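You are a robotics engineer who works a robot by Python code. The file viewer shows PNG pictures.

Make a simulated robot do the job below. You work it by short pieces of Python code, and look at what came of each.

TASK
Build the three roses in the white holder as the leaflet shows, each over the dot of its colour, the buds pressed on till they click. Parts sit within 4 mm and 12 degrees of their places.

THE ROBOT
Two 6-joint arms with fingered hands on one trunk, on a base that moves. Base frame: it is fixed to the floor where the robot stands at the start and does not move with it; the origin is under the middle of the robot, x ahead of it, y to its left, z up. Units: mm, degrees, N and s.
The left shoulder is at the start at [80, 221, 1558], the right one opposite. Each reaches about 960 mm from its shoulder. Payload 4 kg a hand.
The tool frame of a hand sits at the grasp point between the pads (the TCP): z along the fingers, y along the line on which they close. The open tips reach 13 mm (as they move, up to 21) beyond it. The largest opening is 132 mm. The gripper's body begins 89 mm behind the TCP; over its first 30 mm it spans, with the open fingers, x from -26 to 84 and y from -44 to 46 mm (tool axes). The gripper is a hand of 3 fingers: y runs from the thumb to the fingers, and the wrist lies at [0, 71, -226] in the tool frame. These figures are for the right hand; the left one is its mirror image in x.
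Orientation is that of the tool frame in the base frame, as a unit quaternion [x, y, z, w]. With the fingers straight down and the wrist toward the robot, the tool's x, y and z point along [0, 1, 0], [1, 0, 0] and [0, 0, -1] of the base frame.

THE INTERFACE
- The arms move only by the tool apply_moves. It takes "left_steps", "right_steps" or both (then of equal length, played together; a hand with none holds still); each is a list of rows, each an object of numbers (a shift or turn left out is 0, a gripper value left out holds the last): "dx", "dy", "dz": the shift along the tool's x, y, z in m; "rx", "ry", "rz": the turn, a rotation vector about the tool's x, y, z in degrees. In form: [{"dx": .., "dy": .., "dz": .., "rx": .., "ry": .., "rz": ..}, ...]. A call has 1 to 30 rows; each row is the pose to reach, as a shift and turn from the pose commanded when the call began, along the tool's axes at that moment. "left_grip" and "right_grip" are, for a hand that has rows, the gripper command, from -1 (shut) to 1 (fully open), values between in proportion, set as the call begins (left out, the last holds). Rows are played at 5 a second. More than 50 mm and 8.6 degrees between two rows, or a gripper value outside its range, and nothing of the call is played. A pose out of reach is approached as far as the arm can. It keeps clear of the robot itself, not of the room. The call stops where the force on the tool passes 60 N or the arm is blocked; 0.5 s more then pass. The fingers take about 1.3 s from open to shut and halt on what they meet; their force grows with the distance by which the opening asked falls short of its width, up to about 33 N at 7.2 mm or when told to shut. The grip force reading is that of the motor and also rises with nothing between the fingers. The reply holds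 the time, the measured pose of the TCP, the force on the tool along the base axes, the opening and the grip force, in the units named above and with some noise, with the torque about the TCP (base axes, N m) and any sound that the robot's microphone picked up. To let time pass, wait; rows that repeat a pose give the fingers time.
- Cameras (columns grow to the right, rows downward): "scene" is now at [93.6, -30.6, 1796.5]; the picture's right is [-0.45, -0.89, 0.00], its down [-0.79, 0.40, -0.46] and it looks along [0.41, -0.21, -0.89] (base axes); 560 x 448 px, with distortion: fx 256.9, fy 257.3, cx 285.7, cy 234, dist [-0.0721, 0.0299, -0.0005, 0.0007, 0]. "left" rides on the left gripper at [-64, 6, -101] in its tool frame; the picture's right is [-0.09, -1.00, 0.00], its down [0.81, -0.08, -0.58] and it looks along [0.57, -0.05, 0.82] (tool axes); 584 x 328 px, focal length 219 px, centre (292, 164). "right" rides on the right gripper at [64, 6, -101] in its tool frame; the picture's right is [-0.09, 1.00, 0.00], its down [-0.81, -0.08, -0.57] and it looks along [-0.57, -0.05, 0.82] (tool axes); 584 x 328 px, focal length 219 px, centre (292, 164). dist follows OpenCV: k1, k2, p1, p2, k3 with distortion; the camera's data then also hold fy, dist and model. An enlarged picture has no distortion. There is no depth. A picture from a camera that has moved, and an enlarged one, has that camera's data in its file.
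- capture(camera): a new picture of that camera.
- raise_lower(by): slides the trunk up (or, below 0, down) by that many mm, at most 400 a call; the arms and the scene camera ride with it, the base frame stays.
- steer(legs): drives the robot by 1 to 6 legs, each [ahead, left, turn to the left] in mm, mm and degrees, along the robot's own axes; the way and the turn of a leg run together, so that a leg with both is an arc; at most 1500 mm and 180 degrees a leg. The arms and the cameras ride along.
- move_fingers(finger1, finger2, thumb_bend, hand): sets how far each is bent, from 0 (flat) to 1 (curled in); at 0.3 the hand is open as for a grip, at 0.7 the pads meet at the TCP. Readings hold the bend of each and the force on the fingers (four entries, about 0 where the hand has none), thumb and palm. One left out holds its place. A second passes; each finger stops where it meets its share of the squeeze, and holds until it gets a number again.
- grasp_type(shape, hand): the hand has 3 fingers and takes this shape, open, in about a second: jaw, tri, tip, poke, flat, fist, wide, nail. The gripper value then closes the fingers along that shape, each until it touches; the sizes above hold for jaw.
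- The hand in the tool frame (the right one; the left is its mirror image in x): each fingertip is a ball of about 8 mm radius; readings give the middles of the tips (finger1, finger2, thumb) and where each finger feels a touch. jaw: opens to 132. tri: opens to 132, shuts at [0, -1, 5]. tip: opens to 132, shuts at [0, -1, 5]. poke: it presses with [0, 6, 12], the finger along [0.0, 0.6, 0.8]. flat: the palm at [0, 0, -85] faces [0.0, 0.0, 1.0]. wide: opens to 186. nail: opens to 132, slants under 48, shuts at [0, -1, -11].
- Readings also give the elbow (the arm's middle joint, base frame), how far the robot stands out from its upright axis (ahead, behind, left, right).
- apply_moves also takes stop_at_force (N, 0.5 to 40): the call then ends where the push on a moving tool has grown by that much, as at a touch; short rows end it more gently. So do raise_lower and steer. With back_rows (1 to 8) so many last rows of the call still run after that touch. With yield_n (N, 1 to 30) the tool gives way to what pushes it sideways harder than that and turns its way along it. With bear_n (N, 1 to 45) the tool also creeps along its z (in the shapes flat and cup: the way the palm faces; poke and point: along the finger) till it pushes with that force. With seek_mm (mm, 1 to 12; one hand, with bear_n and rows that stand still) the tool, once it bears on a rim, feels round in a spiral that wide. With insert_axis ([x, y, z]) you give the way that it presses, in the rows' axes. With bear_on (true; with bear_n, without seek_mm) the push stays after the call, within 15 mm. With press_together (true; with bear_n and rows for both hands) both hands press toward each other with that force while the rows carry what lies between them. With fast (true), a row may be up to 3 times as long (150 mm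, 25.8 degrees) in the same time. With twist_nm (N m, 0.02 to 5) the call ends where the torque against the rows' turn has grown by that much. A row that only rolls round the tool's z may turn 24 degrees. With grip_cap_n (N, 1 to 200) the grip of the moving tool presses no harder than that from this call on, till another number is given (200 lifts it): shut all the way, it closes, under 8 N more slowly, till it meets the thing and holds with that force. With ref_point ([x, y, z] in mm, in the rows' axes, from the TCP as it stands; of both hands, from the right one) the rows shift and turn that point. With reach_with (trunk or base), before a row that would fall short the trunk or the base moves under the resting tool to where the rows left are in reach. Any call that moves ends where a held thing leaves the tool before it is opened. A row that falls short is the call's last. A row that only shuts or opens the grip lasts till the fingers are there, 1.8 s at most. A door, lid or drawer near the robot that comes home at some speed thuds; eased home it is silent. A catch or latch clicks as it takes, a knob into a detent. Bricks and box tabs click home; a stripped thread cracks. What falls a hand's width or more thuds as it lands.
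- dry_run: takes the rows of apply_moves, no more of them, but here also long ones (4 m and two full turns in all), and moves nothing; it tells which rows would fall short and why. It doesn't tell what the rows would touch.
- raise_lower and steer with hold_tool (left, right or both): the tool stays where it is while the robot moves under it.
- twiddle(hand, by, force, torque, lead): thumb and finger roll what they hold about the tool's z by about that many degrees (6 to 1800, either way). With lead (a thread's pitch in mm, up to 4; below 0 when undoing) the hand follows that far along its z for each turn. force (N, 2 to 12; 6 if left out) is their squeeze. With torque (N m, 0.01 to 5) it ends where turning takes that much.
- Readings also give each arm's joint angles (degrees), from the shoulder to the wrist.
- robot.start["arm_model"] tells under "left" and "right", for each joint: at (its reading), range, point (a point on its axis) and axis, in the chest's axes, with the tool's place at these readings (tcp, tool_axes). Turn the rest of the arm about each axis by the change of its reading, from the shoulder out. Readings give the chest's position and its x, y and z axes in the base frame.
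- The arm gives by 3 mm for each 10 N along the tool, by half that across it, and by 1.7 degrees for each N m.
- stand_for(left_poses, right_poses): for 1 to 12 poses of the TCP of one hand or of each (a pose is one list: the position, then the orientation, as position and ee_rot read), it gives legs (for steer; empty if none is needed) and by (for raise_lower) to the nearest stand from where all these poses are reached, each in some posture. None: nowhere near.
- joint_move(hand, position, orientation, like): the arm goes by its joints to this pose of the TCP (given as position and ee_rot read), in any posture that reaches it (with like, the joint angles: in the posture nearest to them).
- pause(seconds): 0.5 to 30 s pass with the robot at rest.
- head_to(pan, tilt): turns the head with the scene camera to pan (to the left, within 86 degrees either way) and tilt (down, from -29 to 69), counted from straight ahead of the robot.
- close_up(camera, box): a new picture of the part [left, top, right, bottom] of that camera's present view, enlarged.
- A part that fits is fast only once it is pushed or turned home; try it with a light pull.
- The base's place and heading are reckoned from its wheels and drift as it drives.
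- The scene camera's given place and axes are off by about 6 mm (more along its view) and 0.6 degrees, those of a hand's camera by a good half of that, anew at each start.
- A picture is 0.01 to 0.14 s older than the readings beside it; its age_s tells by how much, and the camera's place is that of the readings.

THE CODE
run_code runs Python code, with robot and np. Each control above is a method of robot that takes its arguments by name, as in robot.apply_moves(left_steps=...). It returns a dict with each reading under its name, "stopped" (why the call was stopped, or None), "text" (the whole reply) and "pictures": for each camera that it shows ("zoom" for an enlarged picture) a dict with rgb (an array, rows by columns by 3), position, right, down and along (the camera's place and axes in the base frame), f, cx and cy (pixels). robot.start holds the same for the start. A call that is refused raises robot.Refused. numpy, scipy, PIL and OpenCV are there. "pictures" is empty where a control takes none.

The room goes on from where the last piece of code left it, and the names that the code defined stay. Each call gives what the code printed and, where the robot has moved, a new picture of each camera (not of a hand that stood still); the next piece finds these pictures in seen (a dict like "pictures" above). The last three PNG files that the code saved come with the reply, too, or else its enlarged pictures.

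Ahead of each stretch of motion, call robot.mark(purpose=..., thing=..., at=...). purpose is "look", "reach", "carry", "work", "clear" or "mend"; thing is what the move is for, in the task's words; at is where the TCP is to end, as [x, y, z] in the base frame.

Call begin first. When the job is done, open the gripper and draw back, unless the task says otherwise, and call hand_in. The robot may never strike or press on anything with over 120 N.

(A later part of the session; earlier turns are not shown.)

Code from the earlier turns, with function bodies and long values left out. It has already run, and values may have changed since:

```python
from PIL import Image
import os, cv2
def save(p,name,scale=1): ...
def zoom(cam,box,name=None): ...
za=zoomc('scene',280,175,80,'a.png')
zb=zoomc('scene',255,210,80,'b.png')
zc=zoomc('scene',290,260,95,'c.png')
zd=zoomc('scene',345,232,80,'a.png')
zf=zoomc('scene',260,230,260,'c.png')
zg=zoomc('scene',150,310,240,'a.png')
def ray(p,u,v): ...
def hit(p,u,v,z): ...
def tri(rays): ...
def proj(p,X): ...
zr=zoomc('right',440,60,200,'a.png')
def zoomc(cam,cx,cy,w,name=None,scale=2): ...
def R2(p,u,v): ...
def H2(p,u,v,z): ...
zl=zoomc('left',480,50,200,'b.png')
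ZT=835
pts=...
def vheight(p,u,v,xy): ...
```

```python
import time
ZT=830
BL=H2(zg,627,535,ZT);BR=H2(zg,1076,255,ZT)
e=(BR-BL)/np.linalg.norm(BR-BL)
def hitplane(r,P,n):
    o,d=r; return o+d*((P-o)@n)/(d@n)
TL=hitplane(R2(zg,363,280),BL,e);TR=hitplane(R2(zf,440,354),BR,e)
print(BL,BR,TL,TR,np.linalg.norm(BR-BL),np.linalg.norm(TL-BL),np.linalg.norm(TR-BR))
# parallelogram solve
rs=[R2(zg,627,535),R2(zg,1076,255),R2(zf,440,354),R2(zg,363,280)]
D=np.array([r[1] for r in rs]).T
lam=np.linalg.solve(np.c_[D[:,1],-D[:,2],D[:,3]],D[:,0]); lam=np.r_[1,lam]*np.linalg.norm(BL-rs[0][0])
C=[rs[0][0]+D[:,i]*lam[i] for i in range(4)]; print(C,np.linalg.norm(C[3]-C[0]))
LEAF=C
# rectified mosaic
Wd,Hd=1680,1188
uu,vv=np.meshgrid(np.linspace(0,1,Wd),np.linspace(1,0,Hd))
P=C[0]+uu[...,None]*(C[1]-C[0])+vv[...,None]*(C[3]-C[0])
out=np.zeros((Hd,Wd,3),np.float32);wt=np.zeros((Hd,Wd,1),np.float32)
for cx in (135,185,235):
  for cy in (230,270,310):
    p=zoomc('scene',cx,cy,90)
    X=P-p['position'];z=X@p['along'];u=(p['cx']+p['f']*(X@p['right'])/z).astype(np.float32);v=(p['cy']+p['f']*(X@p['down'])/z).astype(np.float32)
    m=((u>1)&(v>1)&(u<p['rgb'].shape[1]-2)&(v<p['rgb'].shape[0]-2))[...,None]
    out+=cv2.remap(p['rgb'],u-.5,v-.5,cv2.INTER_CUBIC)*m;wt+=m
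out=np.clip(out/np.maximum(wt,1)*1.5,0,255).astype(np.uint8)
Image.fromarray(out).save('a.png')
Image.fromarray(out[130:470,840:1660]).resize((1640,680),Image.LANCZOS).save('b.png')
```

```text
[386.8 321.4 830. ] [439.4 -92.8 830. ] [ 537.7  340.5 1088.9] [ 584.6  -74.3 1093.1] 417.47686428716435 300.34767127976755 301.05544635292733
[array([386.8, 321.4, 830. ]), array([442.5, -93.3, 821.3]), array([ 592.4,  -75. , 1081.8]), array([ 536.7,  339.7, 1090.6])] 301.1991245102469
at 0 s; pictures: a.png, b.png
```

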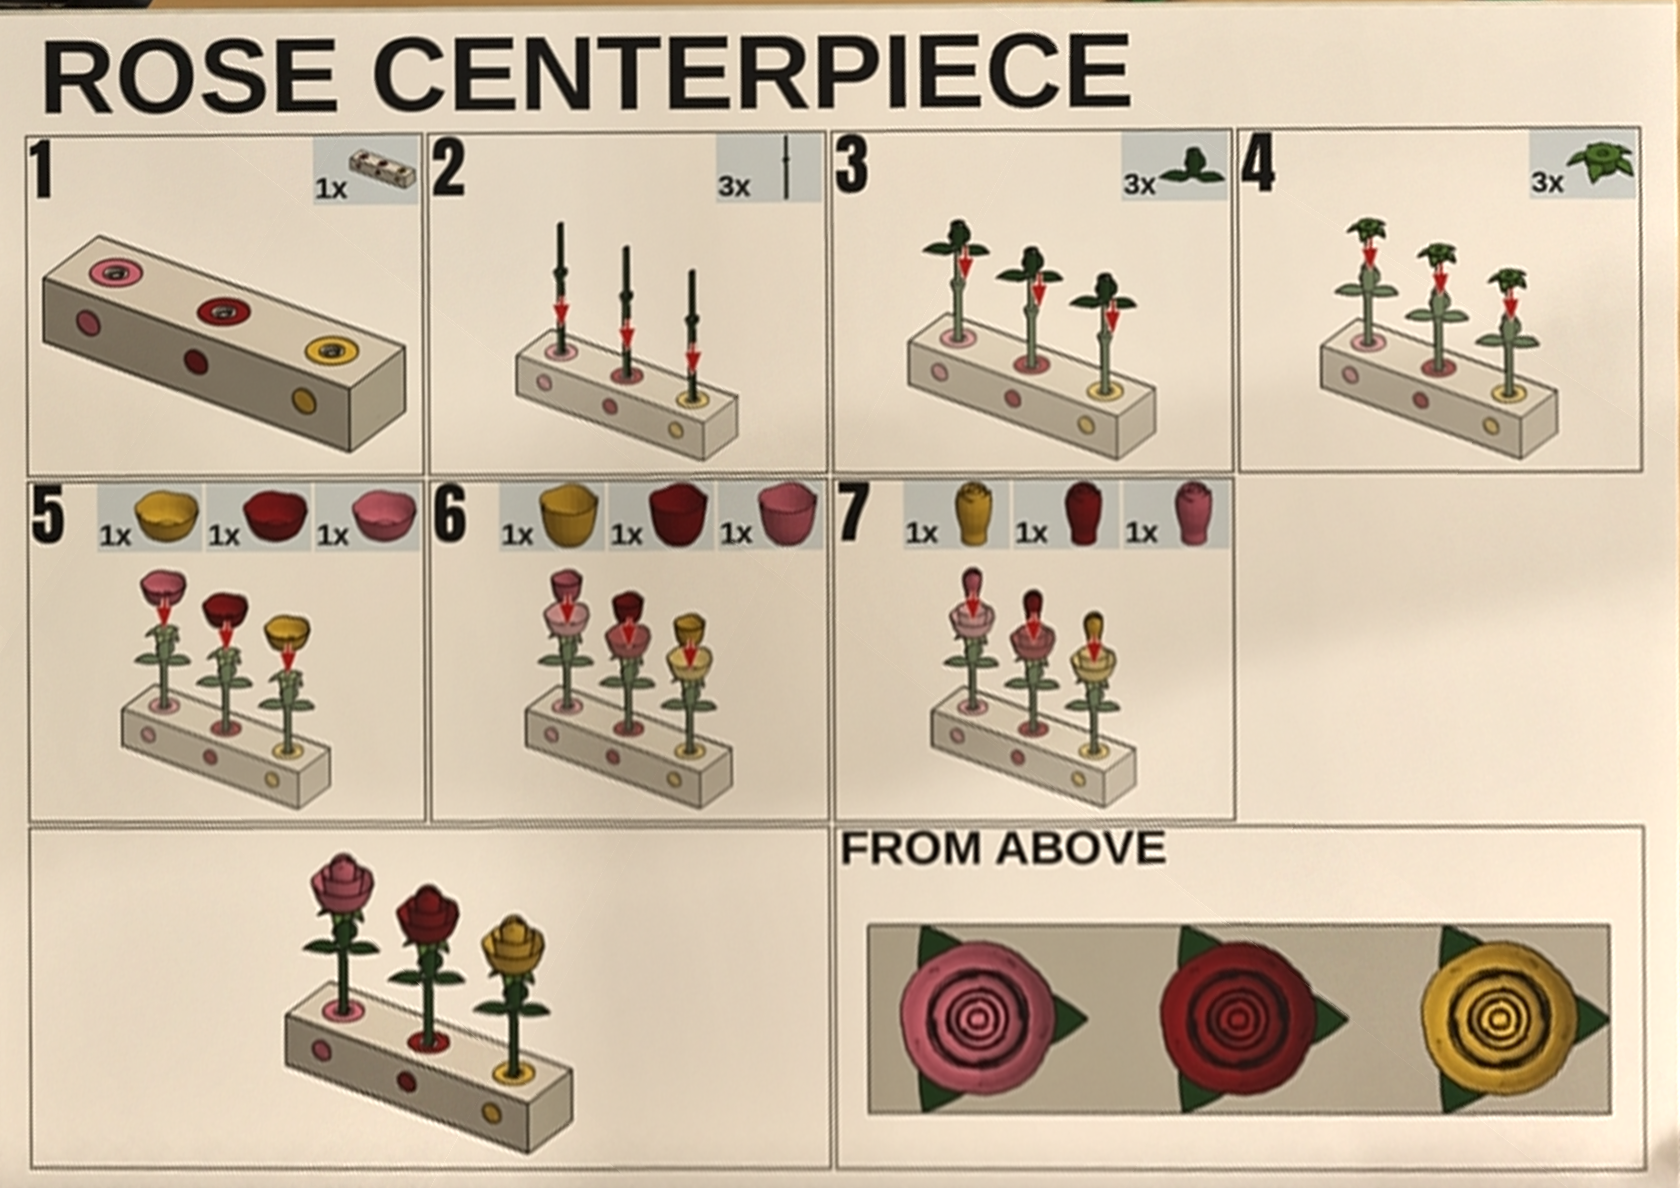

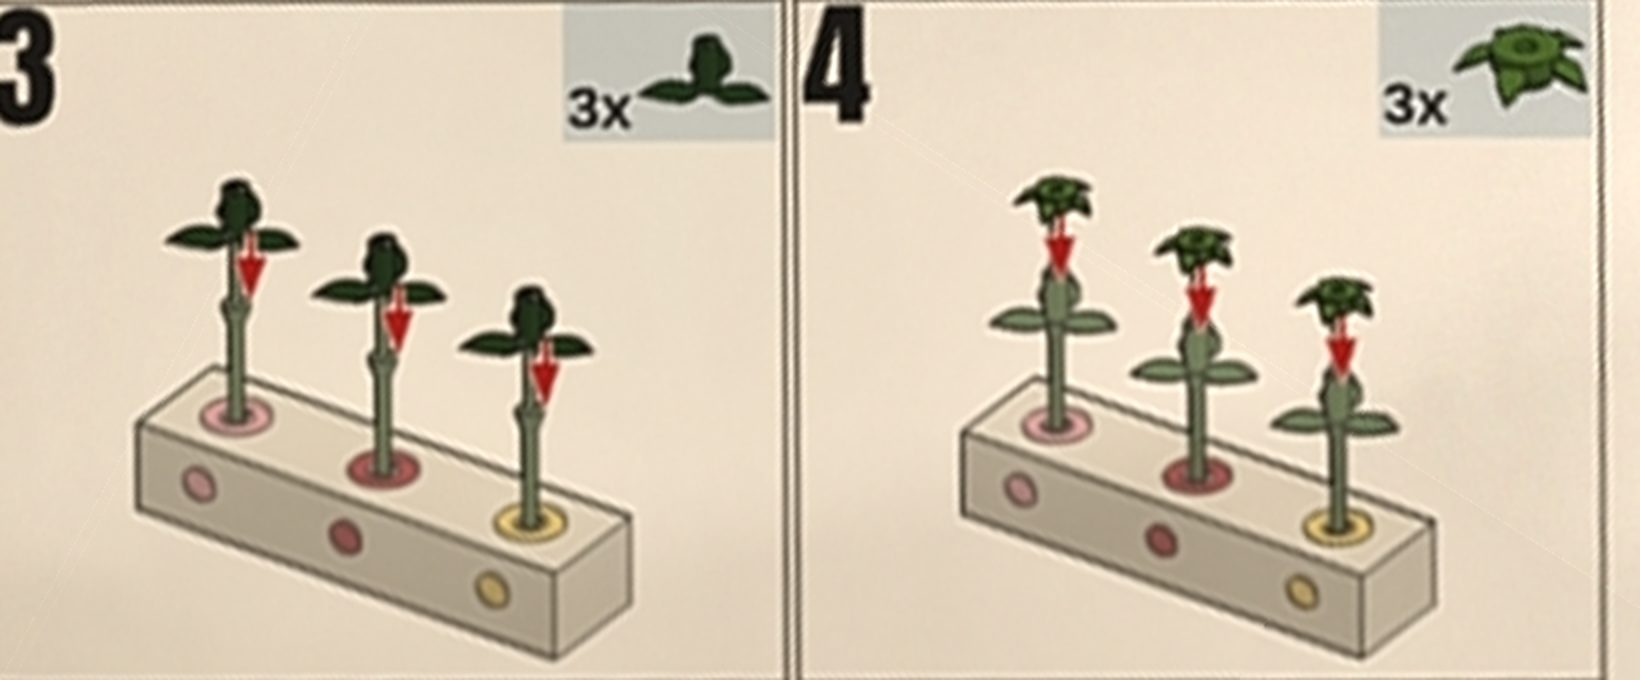

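```python
from scipy.spatial.transform import Rotation as Rot
from scipy.optimize import least_squares
AM=robot.start['arm_model']
def fk(side,q,pts=False):
    m=AM[side];R=np.eye(3);t=np.zeros(3);P=[]
    for i in range(7):
        p=np.array(m['point'][i]);a=np.array(m['axis'][i])
        P.append(R@p+t)
        if np.linalg.norm(a)<.5: continue
        Ri=Rot.from_rotvec(a/np.linalg.norm(a)*np.radians(q[i]-m['at'][i])).as_matrix()
        t=t+R@(p-Ri@p);R=R@Ri
    T=R@np.array(m['tcp'])+t; A=R@np.array(m['tool_axes']).T
    return (T,A,P) if pts else (T,A)
def Rdown(yaw,tilt=0):
    # yaw: heading of tool y (thumb->fingers) in the base frame
    c,s=np.cos(np.radians(yaw)),np.sin(np.radians(yaw))
    return np.array([[-s,c,0],[c,s,0],[0,0,-1]]).T.astype(float)
idx=[0,1,3,4,5,6]
def ik(side,pos,R,chest,q0,heading=0):
    Rc=Rot.from_euler('z',heading,degrees=True).as_matrix()
    p=Rc.T@(np.array(pos)-chest);Rt=Rc.T@R
    rg=np.array(AM[side]['range'])[idx]
    def f(x):
        q=np.zeros(7);q[idx]=x;T,A=fk(side,q)
        return np.r_[T-p,Rot.from_matrix(A@Rt.T).as_rotvec()*300]
    x0=np.clip(np.array(q0)[idx],rg[:,0]+.01,rg[:,1]-.01)
    s=least_squares(f,x0,bounds=(rg[:,0],rg[:,1]),xtol=1e-5,ftol=1e-5,max_nfev=40)
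    q=np.zeros(7);q[idx]=s.x
    return q,np.linalg.norm(s.fun)
print(Rdown(0))
for q in ([0,0,0,2,0,0,0],[0,0,0,90,0,0,0],[0,90,0,2,0,0,0]):
    T,A,P=fk('right',q,True);print(q,T,np.round(A,2),[p for p in P])
chest=np.array([4,-1,1559.])
q=np.array(robot.start['right_joint angles'])
for yaw in range(0,361,30):
    q,e=ik('right',[500,-270,1000],Rdown(yaw),chest,q);print(yaw,q,round(e,1))
q=np.array(robot.start['right_joint angles'])
for yaw in range(0,-361,-30):
    q,e=ik('right',[500,-270,1000],Rdown(yaw),chest,q);print(yaw,q,round(e,1))
sc=robot.start['pictures']['scene']
for z in (150,250,350): print(z,hit(sc,285,333,z),hit(sc,243,362,z),hit(sc,312,333,z))
print(H2(zf,875,688,0),H2(zg,826,770,0))
```

```text
[[-0.  1.  0.]
 [ 1.  0.  0.]
 [ 0.  0. -1.]]
[0, 0, 0, 2, 0, 0, 0] [ 188.8 -220.5 -932.6] [[-0.   0.7  0.7]
 [ 1.   0.  -0. ]
 [-0.   0.7 -0.7]] [array([  76. , -220.2,  104. ]), array([  76.2, -220.3,    0.4]), array([  76.5, -220.3, -112.1]), array([ 115. , -220.4, -374.5]), array([  81.1, -220.4, -485.3]), array([  89.8, -220.5, -717.7]), array([  92.5, -220.6, -787.7])]
[0, 0, 0, 90, 0, 0, 0] [ 675.3 -220.3 -320.2] [[-0.  -0.6  0.8]
 [ 1.   0.   0. ]
 [-0.   0.8  0.6]] [array([  76. , -220.2,  104. ]), array([  76.2, -220.3,    0.4]), array([  76.5, -220.3, -112.1]), array([ 115. , -220.4, -374.5]), array([ 224.5, -220.4, -412.2]), array([ 457.1, -220.4, -411.6]), array([ 527.1, -220.4, -411.4])]
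[0, 90, 0, 2, 0, 0, 0] [1009.1 -220.2  113. ] [[-0.  -0.7  0.7]
 [ 1.   0.   0. ]
 [-0.   0.7  0.7]] [array([  76. , -220.2,  104. ]), array([  76.2, -220.3,    0.4]), array([ 188.7, -220.3,    0.7]), array([ 451.1, -220.3,   39.2]), array([ 561.9, -220.3,    5.3]), array([ 794.3, -220.3,   14.1]), array([ 864.3, -220.3,   16.7])]
0 [   6.2   23.     0.    58.7   -4.7 -115.    -7.8] 107.1
30 [   3.9   12.7    0.    79.4  -24.8 -115.   -43.2] 77.8
60 [  -0.9   10.6    0.    88.8  -37.9 -115.   -71.7] 15.0
90 [  -3.     6.     0.    96.   -40.8 -101.2  -95.6] 0.0
120 [  -1.9    0.6    0.   102.3  -34.8  -83.  -120.1] 0.0
150 [   2.1   -3.3    0.   106.6  -18.9  -68.  -150.6] 0.0
180 [  -0.1   -5.3    0.   107.7   -8.1  -61.9 -172. ] 51.9
210 [ -14.1  -12.2    0.   108.5  -17.6  -51.5 -172. ] 169.2
240 [ -28.3  -25.3    0.   108.5  -33.2  -32.  -172. ] 270.0
270 [ -50.   -44.1    0.   115.7  -47.1  -24.1 -172. ] 347.3
300 [-107.   -66.     0.   106.4  -81.7  -29.5 -123.9] 347.4
330 [-107.   -66.     0.   105.1  -56.4  -20.4 -172. ] 371.3
360 [-107.   -66.     0.    92.   -80.2   -8.9 -172. ] 396.6
0 [   6.2   23.     0.    58.7   -4.7 -115.    -7.8] 107.1
-30 [   8.    14.9    0.    73.6   16.6 -115.    28.3] 95.9
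-60 [  11.8   11.3    0.    85.1   33.  -115.    60. ] 45.7
-90 [  15.9    8.5    0.    92.9   40.8 -109.    85.3] 0.0
-120 [ 16.    2.9   0.   99.7  38.6 -91.  108.9] 0.0
-150 [ 13.2  -1.9   0.  105.1  27.3 -73.8 136.1] 0.0
-180 [  7.9  -4.3   0.  107.6   5.7 -63.9 171.4] 0.0
-210 [ 20.9  -8.3   0.  108.1  12.7 -57.3 172. ] 118.9
-240 [ 35.6 -19.1   0.  108.8  25.7 -41.2 172. ] 228.5
-270 [ 48.4 -32.8   0.  107.9  43.6 -21.6 172. ] 316.3
-300 [107.  -66.    0.  121.6  58.7 -33.3 150.2] 352.4
-330 [107.  -66.    0.  113.9  55.9 -22.2 172. ] 380.1
-360 [107.  -66.    0.  101.   78.8 -10.  172. ] 414.4
150 [ 250.4 -106.   150. ] [215.2 185.7 150. ] [ 176.3 -252.3  150. ]
250 [ 240.9 -101.4  250. ] [207.8 172.6 250. ] [ 171.3 -238.9  250. ]
350 [231.4 -96.9 350. ] [200.4 159.4 350. ] [ 166.3 -225.4  350. ]
[ 377.6 -561.8    0. ] [219.5 456.8   0. ]
at 0 s; pictures: none, as the robot has not moved
```

```python
def rotv(a,deg): return Rot.from_rotvec(np.array(a,float)*np.radians(deg)).as_matrix()
ZERO={}
for side in ('left','right'):
    q0=np.zeros(7);T,A,P=fk(side,q0,True)
    ax=[]
    for i in range(7):
        q=q0.copy();q[i]=1
        ax.append(Rot.from_matrix(fk(side,q)[1]@A.T).as_rotvec()/np.radians(1) if i!=2 else np.zeros(3))
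    ZERO[side]=dict(T=T,A=A,P=P,ax=ax,w=A.T@(P[5]-T))
    print(side,np.round(ax,2).tolist(),ZERO[side]['w'])
def ika(side,pos,R,chest,heading=0):
    Z=ZERO[side];c,s=np.cos(np.radians(heading)),np.sin(np.radians(heading))
    Rc=np.array([[c,-s,0],[s,c,0],[0,0,1]])
    p=Rc.T@(np.array(pos,float)-chest);Rt=Rc.T@R
    W=p+Rt@Z['w']-Z['P'][1]
    az=np.degrees(np.arctan2(W[1],W[0]));q1=az*np.sign(Z['ax'][0][2])
    r=np.hypot(W[0],W[1]);U=(Z['P'][3]-Z['P'][1])[[0,2]];F=(Z['P'][5]-Z['P'][3])[[0,2]]
    a,b=np.linalg.norm(U),np.linalg.norm(F);d=np.hypot(r,W[2])
    cc=(d*d-a*a-b*b)/(2*a*b)
    if abs(cc)>1: return None,-(d-a-b)-50
    be=np.arccos(cc);aU=np.arctan2(U[1],U[0]);aF=np.arctan2(F[1],F[0])
    q4=np.degrees(be-(aF-aU));q2=np.degrees(np.arctan2(W[2],r)-np.arctan2(b*np.sin(be),a+b*np.cos(be))-aU)
    R3=rotv([0,0,1],az)@rotv([0,-1,0],q2+q4)
    M=R3.T@Rt@Z['A'].T
    e=Rot.from_matrix(M).as_euler('ZYZ',degrees=True)  # middle in [0,180]
    q5=e[0]*np.sign(Z['ax'][4][2]);q6=e[1]*np.sign(Z['ax'][5][1]);q7=e[2]*np.sign(Z['ax'][6][2])
    q=np.array([q1,q2,0,q4,q5,q6,q7]);rg=np.array(AM[side]['range'])
    mg=np.minimum(q-rg[:,0],rg[:,1]-q)[idx].min()
    return q,mg
print(ika('right',[500,-270,1000],Rdown(120),chest))
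print(ika('left',robot.start['left_position'],Rdown(0),chest))
```

```text
left [[-0.0, 0.0, 1.0], [0.0, -1.0, 0.0], [0.0, 0.0, 0.0], [0.0, -1.0, 0.0], [-0.0, 0.0, 1.0], [0.0, -1.0, 0.0], [-0.0, 0.0, 1.0]] [  -0.    70.7 -225.6]
right [[0.0, -0.0, -1.0], [-0.0, -1.0, 0.0], [0.0, 0.0, 0.0], [-0.0, -1.0, 0.0], [0.0, -0.0, -1.0], [-0.0, -1.0, 0.0], [0.0, -0.0, -1.0]] [  -0.    70.7 -225.7]
(array([  -1.9,    0.6,    0. ,  102.4,  -34.9,  -82.9, -120. ]), np.float64(32.12852895908591))
(array([  17.6,   38.7,    0. ,   36.6,  -12.3, -113.5,  -18.7]), np.float64(1.4731741938341116))
at 0 s; pictures: none, as the robot has not moved
```

```python
picks={'leaf3':(451,-530),'pbud':(364,-468),'pout':(360,-69),'pin':(346,-201),'rin':(348,-279),'yout':(870,-319),'yin':(897,-408),'rbud':(776,-295),'rout':(731,-232),'sep1':(817,-154),'sep2':(683,-136),'sep3':(636,-247),'leaf1':(777,87),'leaf2':(787,-35)}
holes={'pink':(479,-173),'red':(497,-267),'yel':(514,-360)}
stems=[(760,-408),(697,-398),(633,-388)]
yaws=[90,105,120,135,150,165,180,-165,-150,-135,-120,-105,-90]
RY={y:Rdown(y) for y in yaws}
def best(xy,zs,ch,h):
    b=(-999,None)
    for y in yaws[:7] if True else yaws:
        m=min(ika('right',[xy[0],xy[1],z],RY[y],ch,h)[1] for z in zs)
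        if m>b[0]: b=(m,y)
    return b
res=[]
for bx in (80,120,160):
  for by in (-200,-100,0):
    for h in (0,20):
      for cz in (1300,1350,1400,1450):
        ch=np.array([bx+4,by,cz],float)
        ms={k:best(v,(845,),ch,h) for k,v in picks.items()}
        ms.update({k:best(v,(950,1090),ch,h) for k,v in holes.items()})
        w=sorted(ms.items(),key=lambda kv:kv[1][0])[:4]
        res.append((w[0][1][0],bx,by,h,cz,[(k,round(v[0])) for k,v in w]))
res.sort(key=lambda r:-r[0])
for r in res[:25]: print(r)
```

```text
(np.float64(-2.696076215301588), 80, -100, 20, 1450, [('red', -3), ('pink', -1), ('yel', 1), ('yin', 16)])
(np.float64(-5.8467356823213095), 160, 0, 0, 1450, [('yin', -6), ('pink', -5), ('red', -3), ('yel', 2)])
(np.float64(-6.897072145303113), 120, -100, 20, 1450, [('red', -7), ('pink', -6), ('yel', -3), ('rin', 17)])
(np.float64(-8.107636265775056), 160, -100, 0, 1400, [('red', -8), ('pink', -7), ('yel', -7), ('rin', 12)])
(np.float64(-8.259388216486073), 80, -100, 20, 1400, [('red', -8), ('pink', -7), ('yel', -5), ('rin', 12)])
(np.float64(-8.297004363610085), 120, 0, 20, 1450, [('pink', -8), ('red', -5), ('yel', 1), ('pin', 18)])
(np.float64(-8.70218998623713), 160, -200, 20, 1450, [('yel', -9), ('red', -7), ('pink', -2), ('leaf1', 14)])
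(np.float64(-9.41752134149499), 80, 0, 20, 1400, [('pink', -9), ('red', -6), ('yel', 1), ('pin', 12)])
(np.float64(-9.713775223925424), 120, -200, 20, 1400, [('yel', -10), ('red', -9), ('pink', -6), ('pbud', 11)])
(np.float64(-10.667516331382501), 160, -100, 20, 1450, [('red', -11), ('pink', -9), ('yel', -8), ('rin', 4)])
(np.float64(-11.052068962576897), 160, 0, 0, 1400, [('pink', -11), ('red', -9), ('yel', -2), ('pin', 12)])
(np.float64(-11.621484369719028), 120, -100, 0, 1350, [('pink', -12), ('red', -12), ('yel', -10), ('rin', 6)])
(np.float64(-12.364449042708571), 120, -100, 20, 1400, [('red', -12), ('pink', -12), ('yel', -9), ('rin', 11)])
(np.float64(-13.073157068664244), 160, 0, 20, 1450, [('pink', -13), ('red', -8), ('yel', -2), ('pin', 6)])
(np.float64(-13.122638250276879), 120, 0, 0, 1350, [('pink', -13), ('red', -12), ('yel', -8), ('pin', 6)])
(np.float64(-14.742321369622829), 80, -100, 20, 1350, [('pink', -15), ('red', -14), ('yel', -12), ('rin', 4)])
(np.float64(-14.839792525704667), 160, -100, 0, 1350, [('red', -15), ('pink', -15), ('yel', -14), ('rin', 4)])
(np.float64(-15.179803969562897), 160, -200, 20, 1400, [('yel', -15), ('red', -14), ('pink', -9), ('pbud', 10)])
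(np.float64(-15.232693738594918), 120, 0, 20, 1400, [('pink', -15), ('red', -11), ('yel', -3), ('pin', 11)])
(np.float64(-16.11977530326442), 80, 0, 20, 1350, [('pink', -16), ('red', -13), ('yel', -9), ('pin', 4)])
(np.float64(-16.57045901569012), 120, -200, 20, 1350, [('yel', -17), ('red', -16), ('pink', -15), ('pbud', 3)])
(np.float64(-16.936075884295633), 160, 0, 0, 1350, [('pink', -17), ('red', -15), ('yel', -11), ('pin', 4)])
(np.float64(-17.182884443653336), 160, -100, 20, 1400, [('red', -17), ('pink', -16), ('yel', -13), ('rin', -2)])
(np.float64(-17.985546946182694), 160, 0, 20, 1400, [('pink', -18), ('red', -15), ('yel', -7), ('pin', 0)])
(np.float64(-18.59679653779625), 120, -100, 20, 1350, [('red', -19), ('pink', -18), ('yel', -15), ('rin', 2)])
at 0 s; pictures: none, as the robot has not moved
```

```python
def hrange(xy,zs,bx,by,h,yaw,mg=5):
    ok=[cz for cz in range(1250,1590,10) if min(ika('right',[xy[0],xy[1],z],Rdown(yaw),np.array([bx+4,by,cz],float),h)[1] for z in zs)>mg]
    return (ok[0],ok[-1]) if ok else None
for (bx,by,h) in [(100,-100,20),(130,-100,20),(130,-120,10),(160,-100,10),(130,-200,20)]:
    print('stand',bx,by,h)
    for k,v in list(holes.items()):
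        print('  ',k,[(y,hrange(v,(950,1070),bx,by,h,y)) for y in (120,135,150,165,180)])
    for k in ('yin','yout','leaf1','leaf2','sep1','pin','pbud','pout'):
        print('  ',k,[(y,hrange(picks[k],(850,),bx,by,h,y)) for y in (120,150,180)])
```

```text
stand 100 -100 20
   pink [(120, None), (135, (1530, 1580)), (150, (1510, 1580)), (165, (1530, 1580)), (180, (1540, 1580))]
   red [(120, (1510, 1580)), (135, (1530, 1580)), (150, (1540, 1580)), (165, (1550, 1580)), (180, None)]
   yel [(120, (1500, 1580)), (135, (1520, 1580)), (150, (1530, 1580)), (165, None), (180, (1530, 1580))]
   yin [(120, (1250, 1450)), (150, (1250, 1480)), (180, (1300, 1490))]
   yout [(120, (1250, 1490)), (150, (1250, 1530)), (180, None)]
   leaf1 [(120, (1250, 1380)), (150, (1250, 1450)), (180, (1250, 1490))]
   leaf2 [(120, (1250, 1490)), (150, (1250, 1530)), (180, (1250, 1560))]
   sep1 [(120, (1250, 1520)), (150, (1250, 1560)), (180, (1280, 1580))]
   pin [(120, (1470, 1580)), (150, (1360, 1580)), (180, (1380, 1580))]
   pbud [(120, None), (150, (1340, 1580)), (180, (1320, 1580))]
   pout [(120, (1540, 1580)), (150, (1420, 1580)), (180, (1300, 1580))]
stand 130 -100 20
   pink [(120, None), (135, (1550, 1580)), (150, (1530, 1580)), (165, (1550, 1580)), (180, (1560, 1580))]
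   red [(120, (1540, 1580)), (135, (1550, 1580)), (150, (1560, 1580)), (165, (1570, 1580)), (180, None)]
   yel [(120, (1530, 1580)), (135, (1540, 1580)), (150, (1550, 1580)), (165, None), (180, (1550, 1580))]
   yin [(120, (1250, 1490)), (150, (1250, 1520)), (180, (1300, 1520))]
   yout [(120, (1250, 1530)), (150, (1250, 1560)), (180, None)]
   leaf1 [(120, (1270, 1420)), (150, (1250, 1480)), (180, (1250, 1520))]
   leaf2 [(120, (1270, 1520)), (150, (1250, 1560)), (180, (1250, 1580))]
   sep1 [(120, (1250, 1550)), (150, (1250, 1580)), (180, (1270, 1580))]
   pin [(120, (1500, 1580)), (150, (1400, 1580)), (180, (1380, 1580))]
   pbud [(120, (1470, 1580)), (150, (1350, 1580)), (180, None)]
   pout [(120, (1560, 1580)), (150, (1450, 1580)), (180, (1310, 1580))]
stand 130 -120 10
   pink [(120, None), (135, (1570, 1580)), (150, (1500, 1580)), (165, (1500, 1580)), (180, (1510, 1580))]
   red [(120, (1540, 1580)), (135, (1510, 1580)), (150, (1520, 1580)), (165, (1540, 1580)), (180, (1540, 1580))]
   yel [(120, (1500, 1580)), (135, (1520, 1580)), (150, (1530, 1580)), (165, None), (180, None)]
   yin [(120, (1250, 1450)), (150, (1250, 1480)), (180, (1460, 1490))]
   yout [(120, (1250, 1480)), (150, (1250, 1520)), (180, None)]
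   leaf1 [(120, (1250, 1300)), (150, (1250, 1390)), (180, (1250, 1450))]
   leaf2 [(120, (1250, 1450)), (150, (1250, 1500)), (180, (1250, 1540))]
   sep1 [(120, (1250, 1500)), (150, (1250, 1540)), (180, (1250, 1560))]
   pin [(120, (1500, 1580)), (150, (1380, 1580)), (180, (1360, 1580))]
   pbud [(120, (1360, 1580)), (150, (1360, 1580)), (180, (1350, 1580))]
   pout [(120, (1550, 1580)), (150, (1430, 1580)), (180, (1290, 1580))]
stand 160 -100 10
   pink [(120, None), (135, (1570, 1580)), (150, (1520, 1580)), (165, (1530, 1580)), (180, (1540, 1580))]
   red [(120, (1530, 1580)), (135, (1540, 1580)), (150, (1550, 1580)), (165, (1560, 1580)), (180, (1570, 1580))]
   yel [(120, (1530, 1580)), (135, (1540, 1580)), (150, (1550, 1580)), (165, None), (180, (1550, 1580))]
   yin [(120, (1250, 1490)), (150, (1250, 1520)), (180, (1400, 1530))]
   yout [(120, (1250, 1530)), (150, (1250, 1560)), (180, None)]
   leaf1 [(120, (1250, 1390)), (150, (1250, 1450)), (180, (1250, 1500))]
   leaf2 [(120, (1270, 1500)), (150, (1250, 1550)), (180, (1250, 1580))]
   sep1 [(120, (1250, 1540)), (150, (1250, 1580)), (180, (1250, 1580))]
   pin [(120, (1520, 1580)), (150, (1410, 1580)), (180, (1370, 1580))]
   pbud [(120, None), (150, (1360, 1580)), (180, (1340, 1580))]
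   pout [(120, (1560, 1580)), (150, (1460, 1580)), (180, (1310, 1580))]
stand 130 -200 20
   pink [(120, None), (135, None), (150, (1560, 1580)), (165, (1490, 1580)), (180, (1490, 1580))]
   red [(120, None), (135, (1550, 1580)), (150, (1520, 1580)), (165, (1530, 1580)), (180, (1550, 1580))]
   yel [(120, (1520, 1580)), (135, (1540, 1580)), (150, (1550, 1580)), (165, (1560, 1580)), (180, None)]
   yin [(120, (1250, 1500)), (150, (1250, 1530)), (180, None)]
   yout [(120, (1250, 1520)), (150, (1250, 1550)), (180, (1550, 1570))]
   leaf1 [(120, None), (150, (1250, 1350)), (180, (1250, 1420))]
   leaf2 [(120, (1260, 1430)), (150, (1250, 1490)), (180, (1250, 1530))]
   sep1 [(120, (1250, 1500)), (150, (1250, 1550)), (180, (1250, 1570))]
   pin [(120, (1560, 1580)), (150, (1460, 1580)), (180, (1330, 1580))]
   pbud [(120, (1380, 1580)), (150, (1380, 1580)), (180, (1370, 1580))]
   pout [(120, (1560, 1580)), (150, (1470, 1580)), (180, (1330, 1580))]
at 0 s; pictures: none, as the robot has not moved
```

```python
LOG=[]
def brief(r,side='right'):
    global LAST
    LAST=r; LOG.append(r['text'])
    R=Rot.from_quat(r[side+'_ee_rot']).as_matrix()
    print('t',r['t'],'stopped',r['stopped'],'pos',r[side+'_position'],'yaw %.1f'%np.degrees(np.arctan2(R[1,1],R[0,1])),'tilt %.2f'%np.degrees(np.arccos(-R[2,2])),'F',r[side+'_force'],'gap',r[side+'_finger_gap'],'gf',r[side+'_gripper_force'],'q',r[side+'_joint angles'],'chest',r['chest position'])
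robot.mark(purpose='reach',thing='stems in the wooden rack',at=[558,-575,941])
r=robot.steer(legs=[[95,-105,20]])
print(r['text']);LAST=r
```

```text
t: 2.0
left_position: [515.5, 479.2, 942.1]
left_ee_rot: [0.577, 0.817, -0.002, -0.001]
left_force: [0.3, 0.7, -1.0]
left_torque: [0.01, -0.01, -0.01]
left_finger_gap: 131.7
left_gripper_force: 0.2
left_shape: jaw
left_bend: [0.3, 0.3, 0.3]
left_finger forces: [0.0, 0.0, 0.1, 0.0, 0.0, 0.0]
left_fingertips: [[-12.0, 74.3, 5.2], [11.7, 73.7, 4.6], [0.2, -75.0, 3.4]]
left_joint angles: [17.7, 38.0, 0.0, 38.7, -12.5, -114.7, -19.0]
left_elbow: [320.7, 305.5, 1283.7]
right_position: [564.7, -565.2, 940.8]
right_ee_rot: [0.576, 0.817, -0.001, -0.002]
right_force: [-0.2, 0.2, 0.1]
right_torque: [0.02, 0.0, 0.03]
right_finger_gap: 131.8
right_gripper_force: 0.1
right_shape: jaw
right_bend: [0.3, 0.3, 0.3]
right_finger forces: [0.1, 0.1, 0.0, 0.0, 0.0, 0.1]
right_fingertips: [[12.1, 73.6, 5.0], [-12.6, 74.1, 5.3], [0.5, -74.8, 3.6]]
right_joint angles: [56.3, 12.2, 0.0, 78.9, -35.1, -111.9, -63.6]
right_elbow: [352.5, -338.5, 1199.1]
trunk travel left (down, up): [-811.0, 29.0]
robot x, y, heading: [105.2, -91.7, 19.5]
stands out: [704.0, 290.0, 447.0, 657.0]
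chest position: [116.7, -85.5, 1558.9]
chest axes: [[0.9421, 0.3354, -0.0038], [-0.3354, 0.9421, 0.001], [0.0039, 0.0003, 1.0]]
head pan, tilt: [-26.8, 62.6]
at 2 s; pictures: scene, right, left
```

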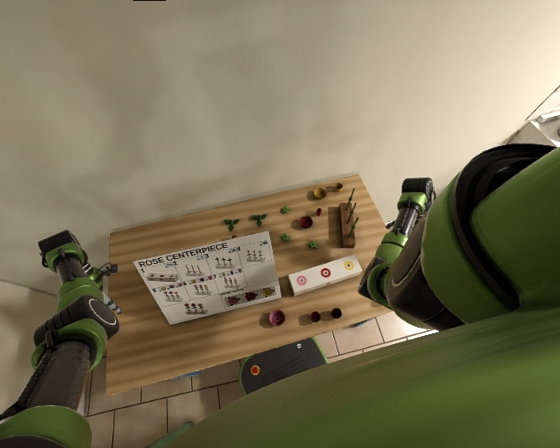

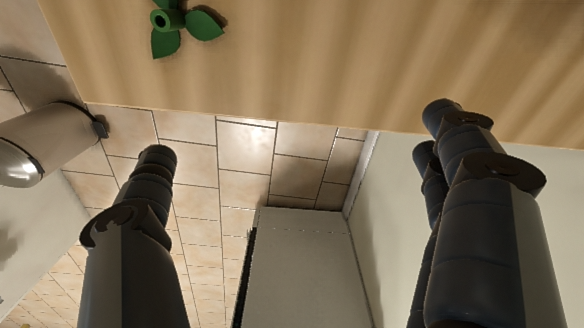

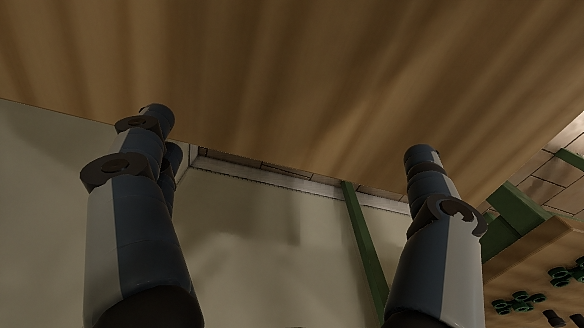

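```python
S1={}
S1['a']=zoomc('scene',250,228,93,'a.png')
S1['b']=zoomc('scene',325,210,93)
S1['c']=zoomc('scene',325,280,93)
S1['d']=zoomc('scene',305,310,93)
S1['e']=zoomc('scene',300,240,93)
S1['all']=zoomc('scene',290,255,220,'b.png')
S1['rleaf']=zoomc('right',185,30,110)
zl=zoomc('left',500,270,170,'c.png')
```

```text
at 2 s; pictures: a.png, b.png, c.png
```

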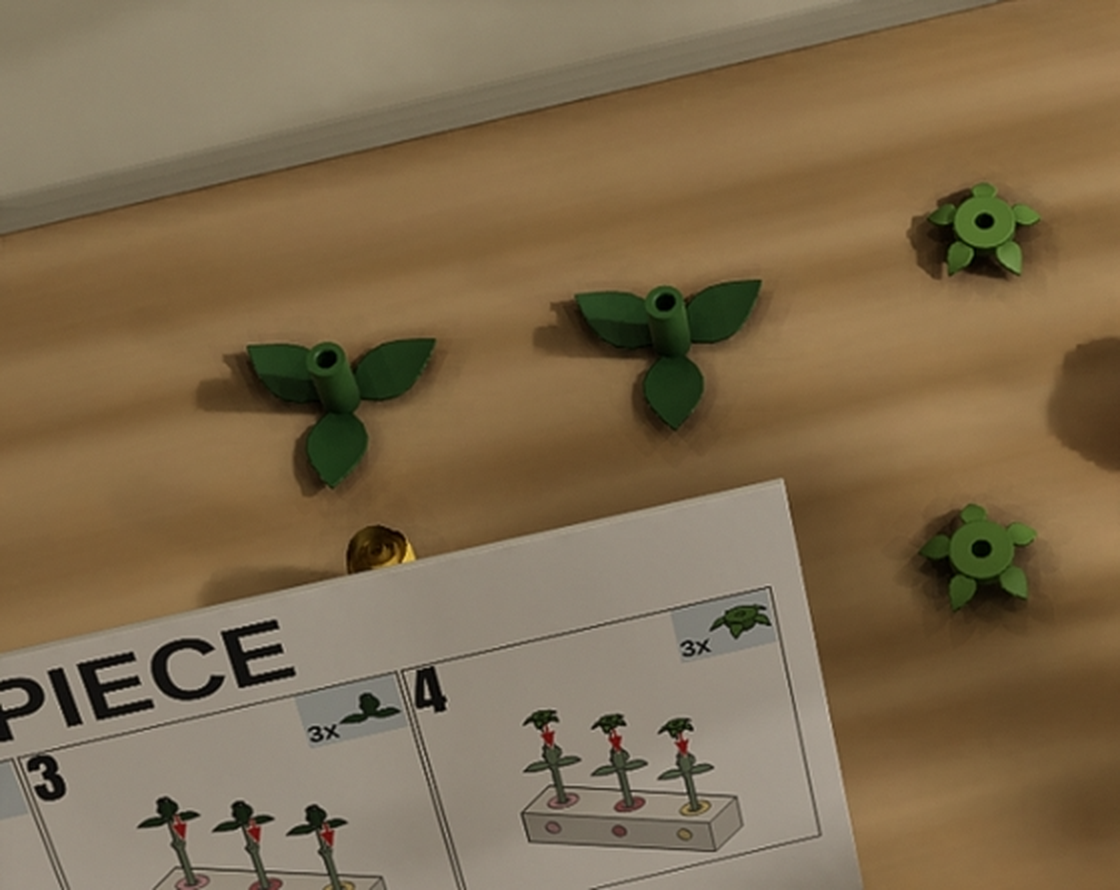

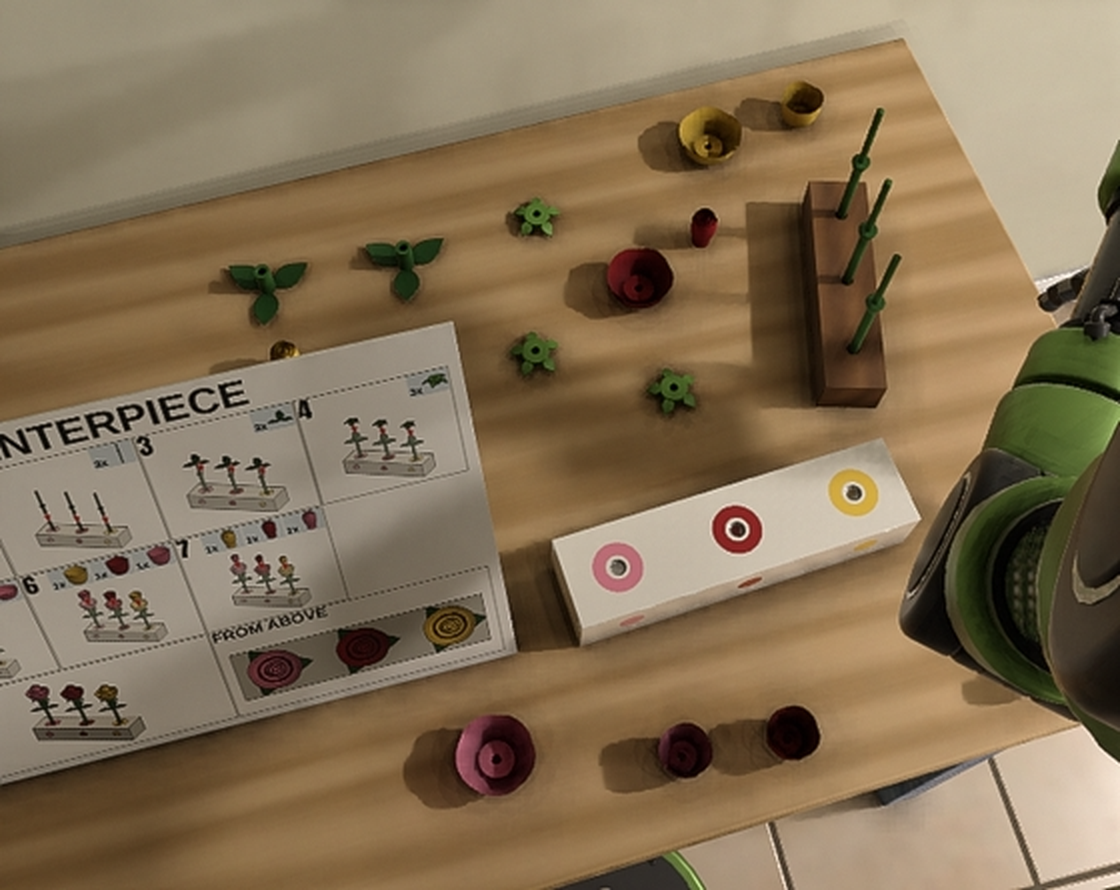

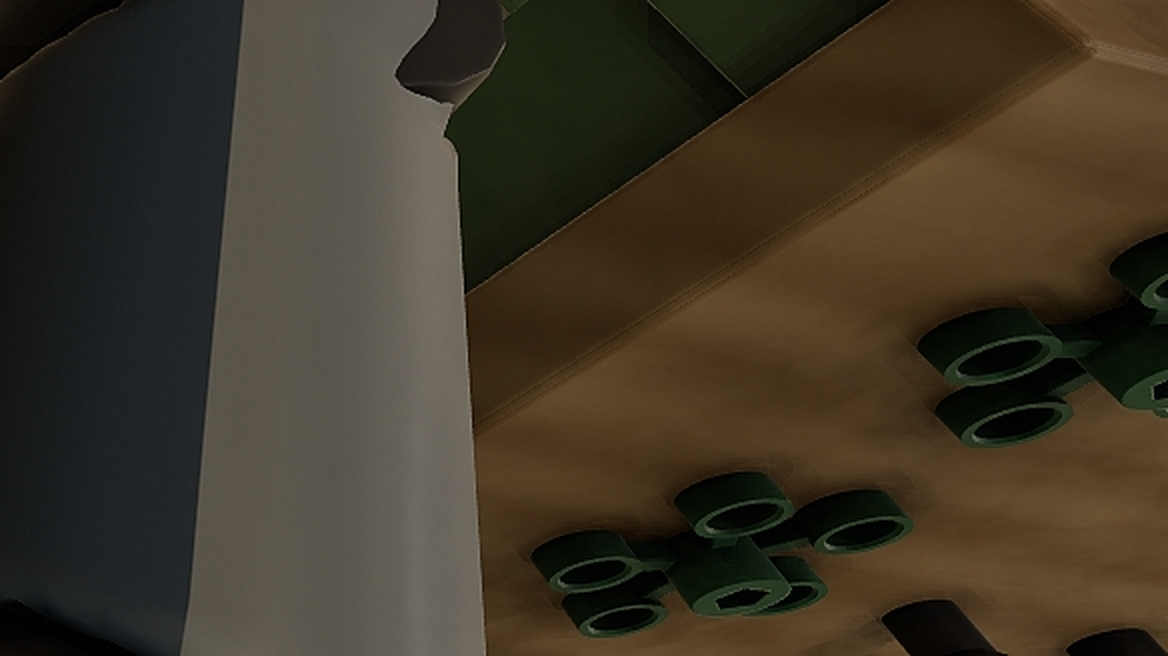

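```python
save(S1['b'],'a.png',2);save(S1['c'],'b.png',2);save(S1['rleaf'],'c.png',2)
print({k:v for k,v in S1['a'].items() if k!='rgb'})
print(H2(S1['a'],380,548,868),H2(S1['a'],327,358,858),H2(S1['a'],665,301,858))
```

```text
{'position': array([ 211.3,  -84.1, 1796.4]), 'right': array([-0.1, -1. ,  0. ]), 'down': array([-0.9,  0.1, -0.5]), 'along': array([ 0.5, -0.1, -0.9]), 'f': 1527.2, 'cx': 494.4, 'cy': 258.3, 'age_s': 0.028}
[698.6  62.6 868. ] [781.8  80.3 858. ] [790.5 -40.5 858. ]
at 2 s; pictures: a.png, b.png, c.png
```

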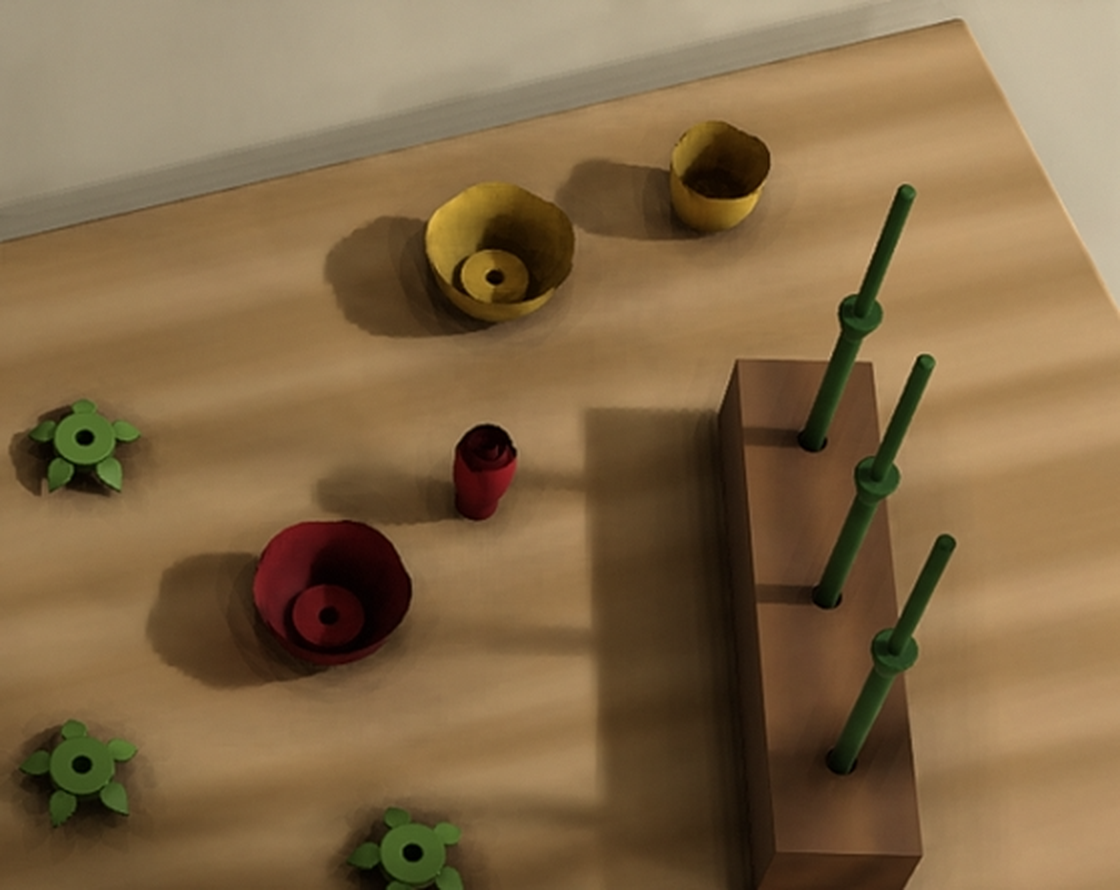

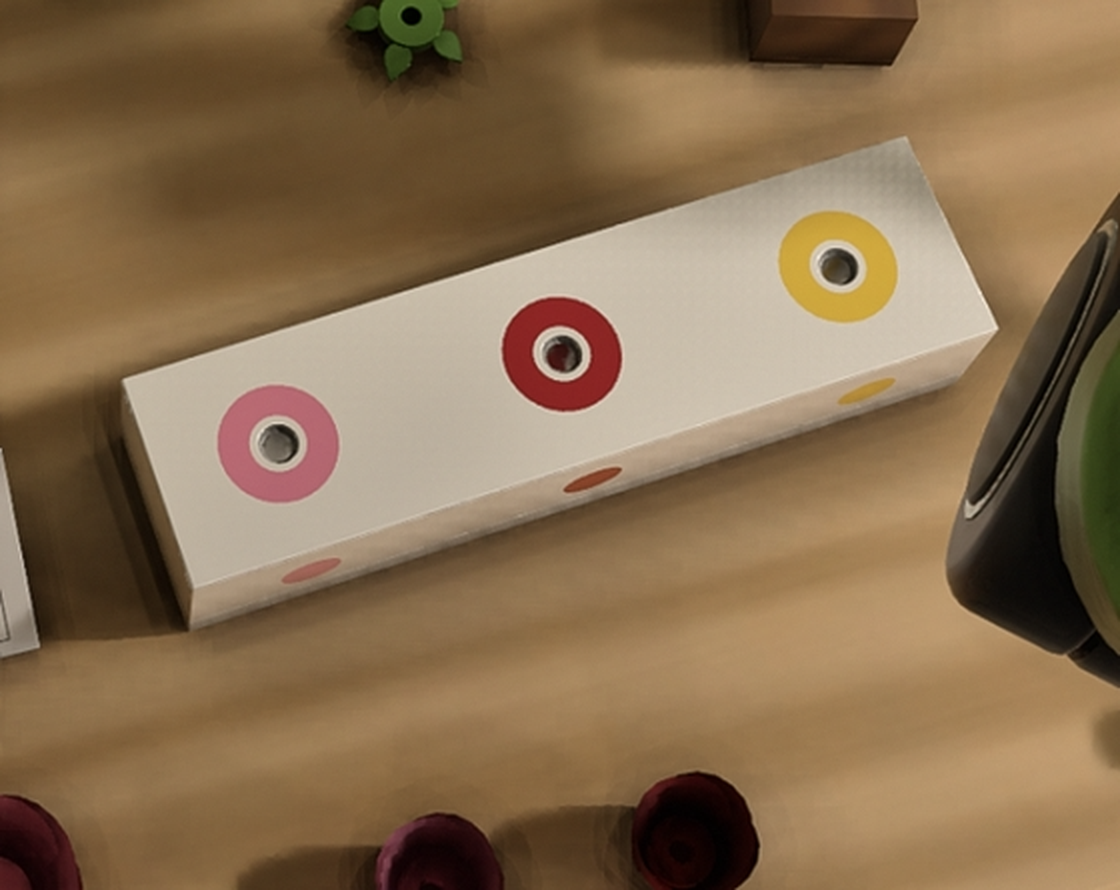

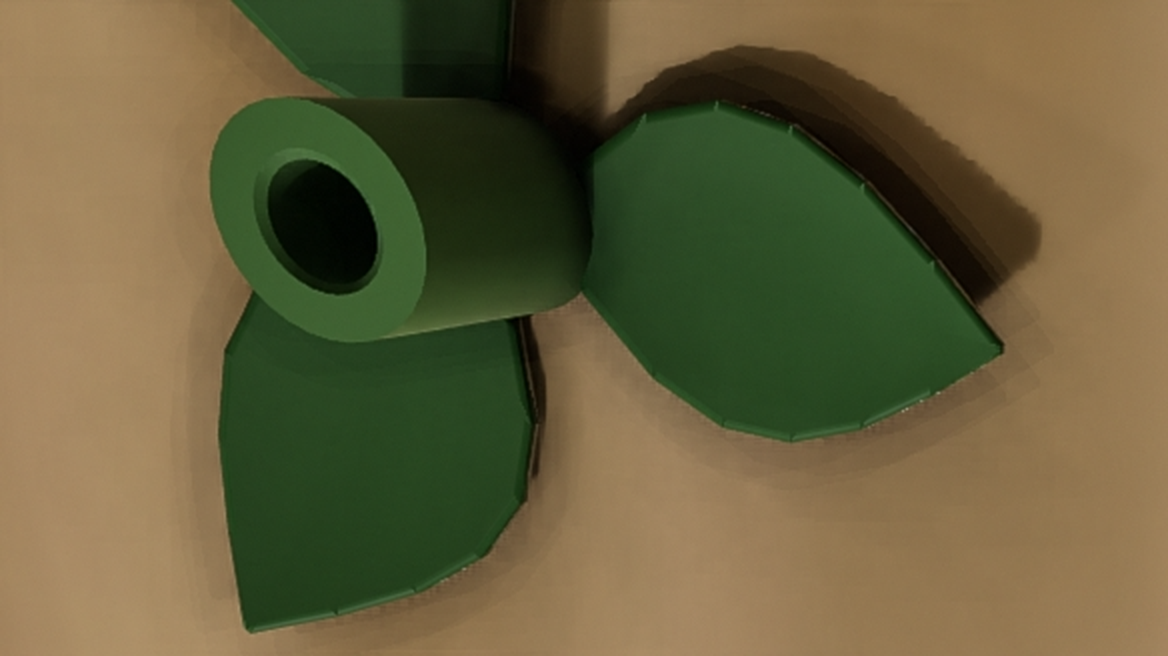

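```python
np.set_printoptions(precision=2,suppress=True)
t0=time.time()
rs=[robot.capture(camera='right') for i in range(8)]
print(time.time()-t0, rs[0].keys())
for r in rs:
    p=r['pictures']['right']
    print(r.get('t'),r.get('right_position'),r.get('right_ee_rot'),p['position'],np.round(p['along'],4).tolist(),np.round(p['right'],4).tolist())
p=seen['right'];print(p['position'],np.round(p['along'],4).tolist())
r=robot.close_up(camera='right',box=[100,0,200,56]);print(r.keys(),r['text'])
```

```text
3.0279924869537354 dict_keys(['stopped', 'text', 'taken', 'pictures'])
None None None [ 550.  -503.1 1043. ] [0.1393, -0.5575, -0.8184] [0.9686, 0.2484, -0.0044]
None None None [ 550.  -503.1 1043. ] [0.1393, -0.5575, -0.8184] [0.9686, 0.2484, -0.0044]
None None None [ 550.  -503.1 1043. ] [0.1393, -0.5575, -0.8184] [0.9686, 0.2484, -0.0044]
None None None [ 550.  -503.1 1043. ] [0.1393, -0.5575, -0.8184] [0.9686, 0.2484, -0.0044]
None None None [ 550.  -503.1 1043. ] [0.1393, -0.5575, -0.8184] [0.9686, 0.2484, -0.0044]
None None None [ 550.  -503.1 1043. ] [0.1393, -0.5575, -0.8184] [0.9686, 0.2484, -0.0044]
None None None [ 550.  -503.1 1043. ] [0.1393, -0.5575, -0.8184] [0.9686, 0.2484, -0.0044]
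None None None [ 550.  -503.1 1043. ] [0.1393, -0.5575, -0.8184] [0.9686, 0.2484, -0.0044]
[ 550.  -503.1 1043. ] [0.1393, -0.5575, -0.8184]
dict_keys(['stopped', 'text', '5.84 times; it has an f, cx and cy of its own', 'pictures']) 5.84 times; it has an f, cx and cy of its own
at 2 s; pictures: 045_zoom.png
```

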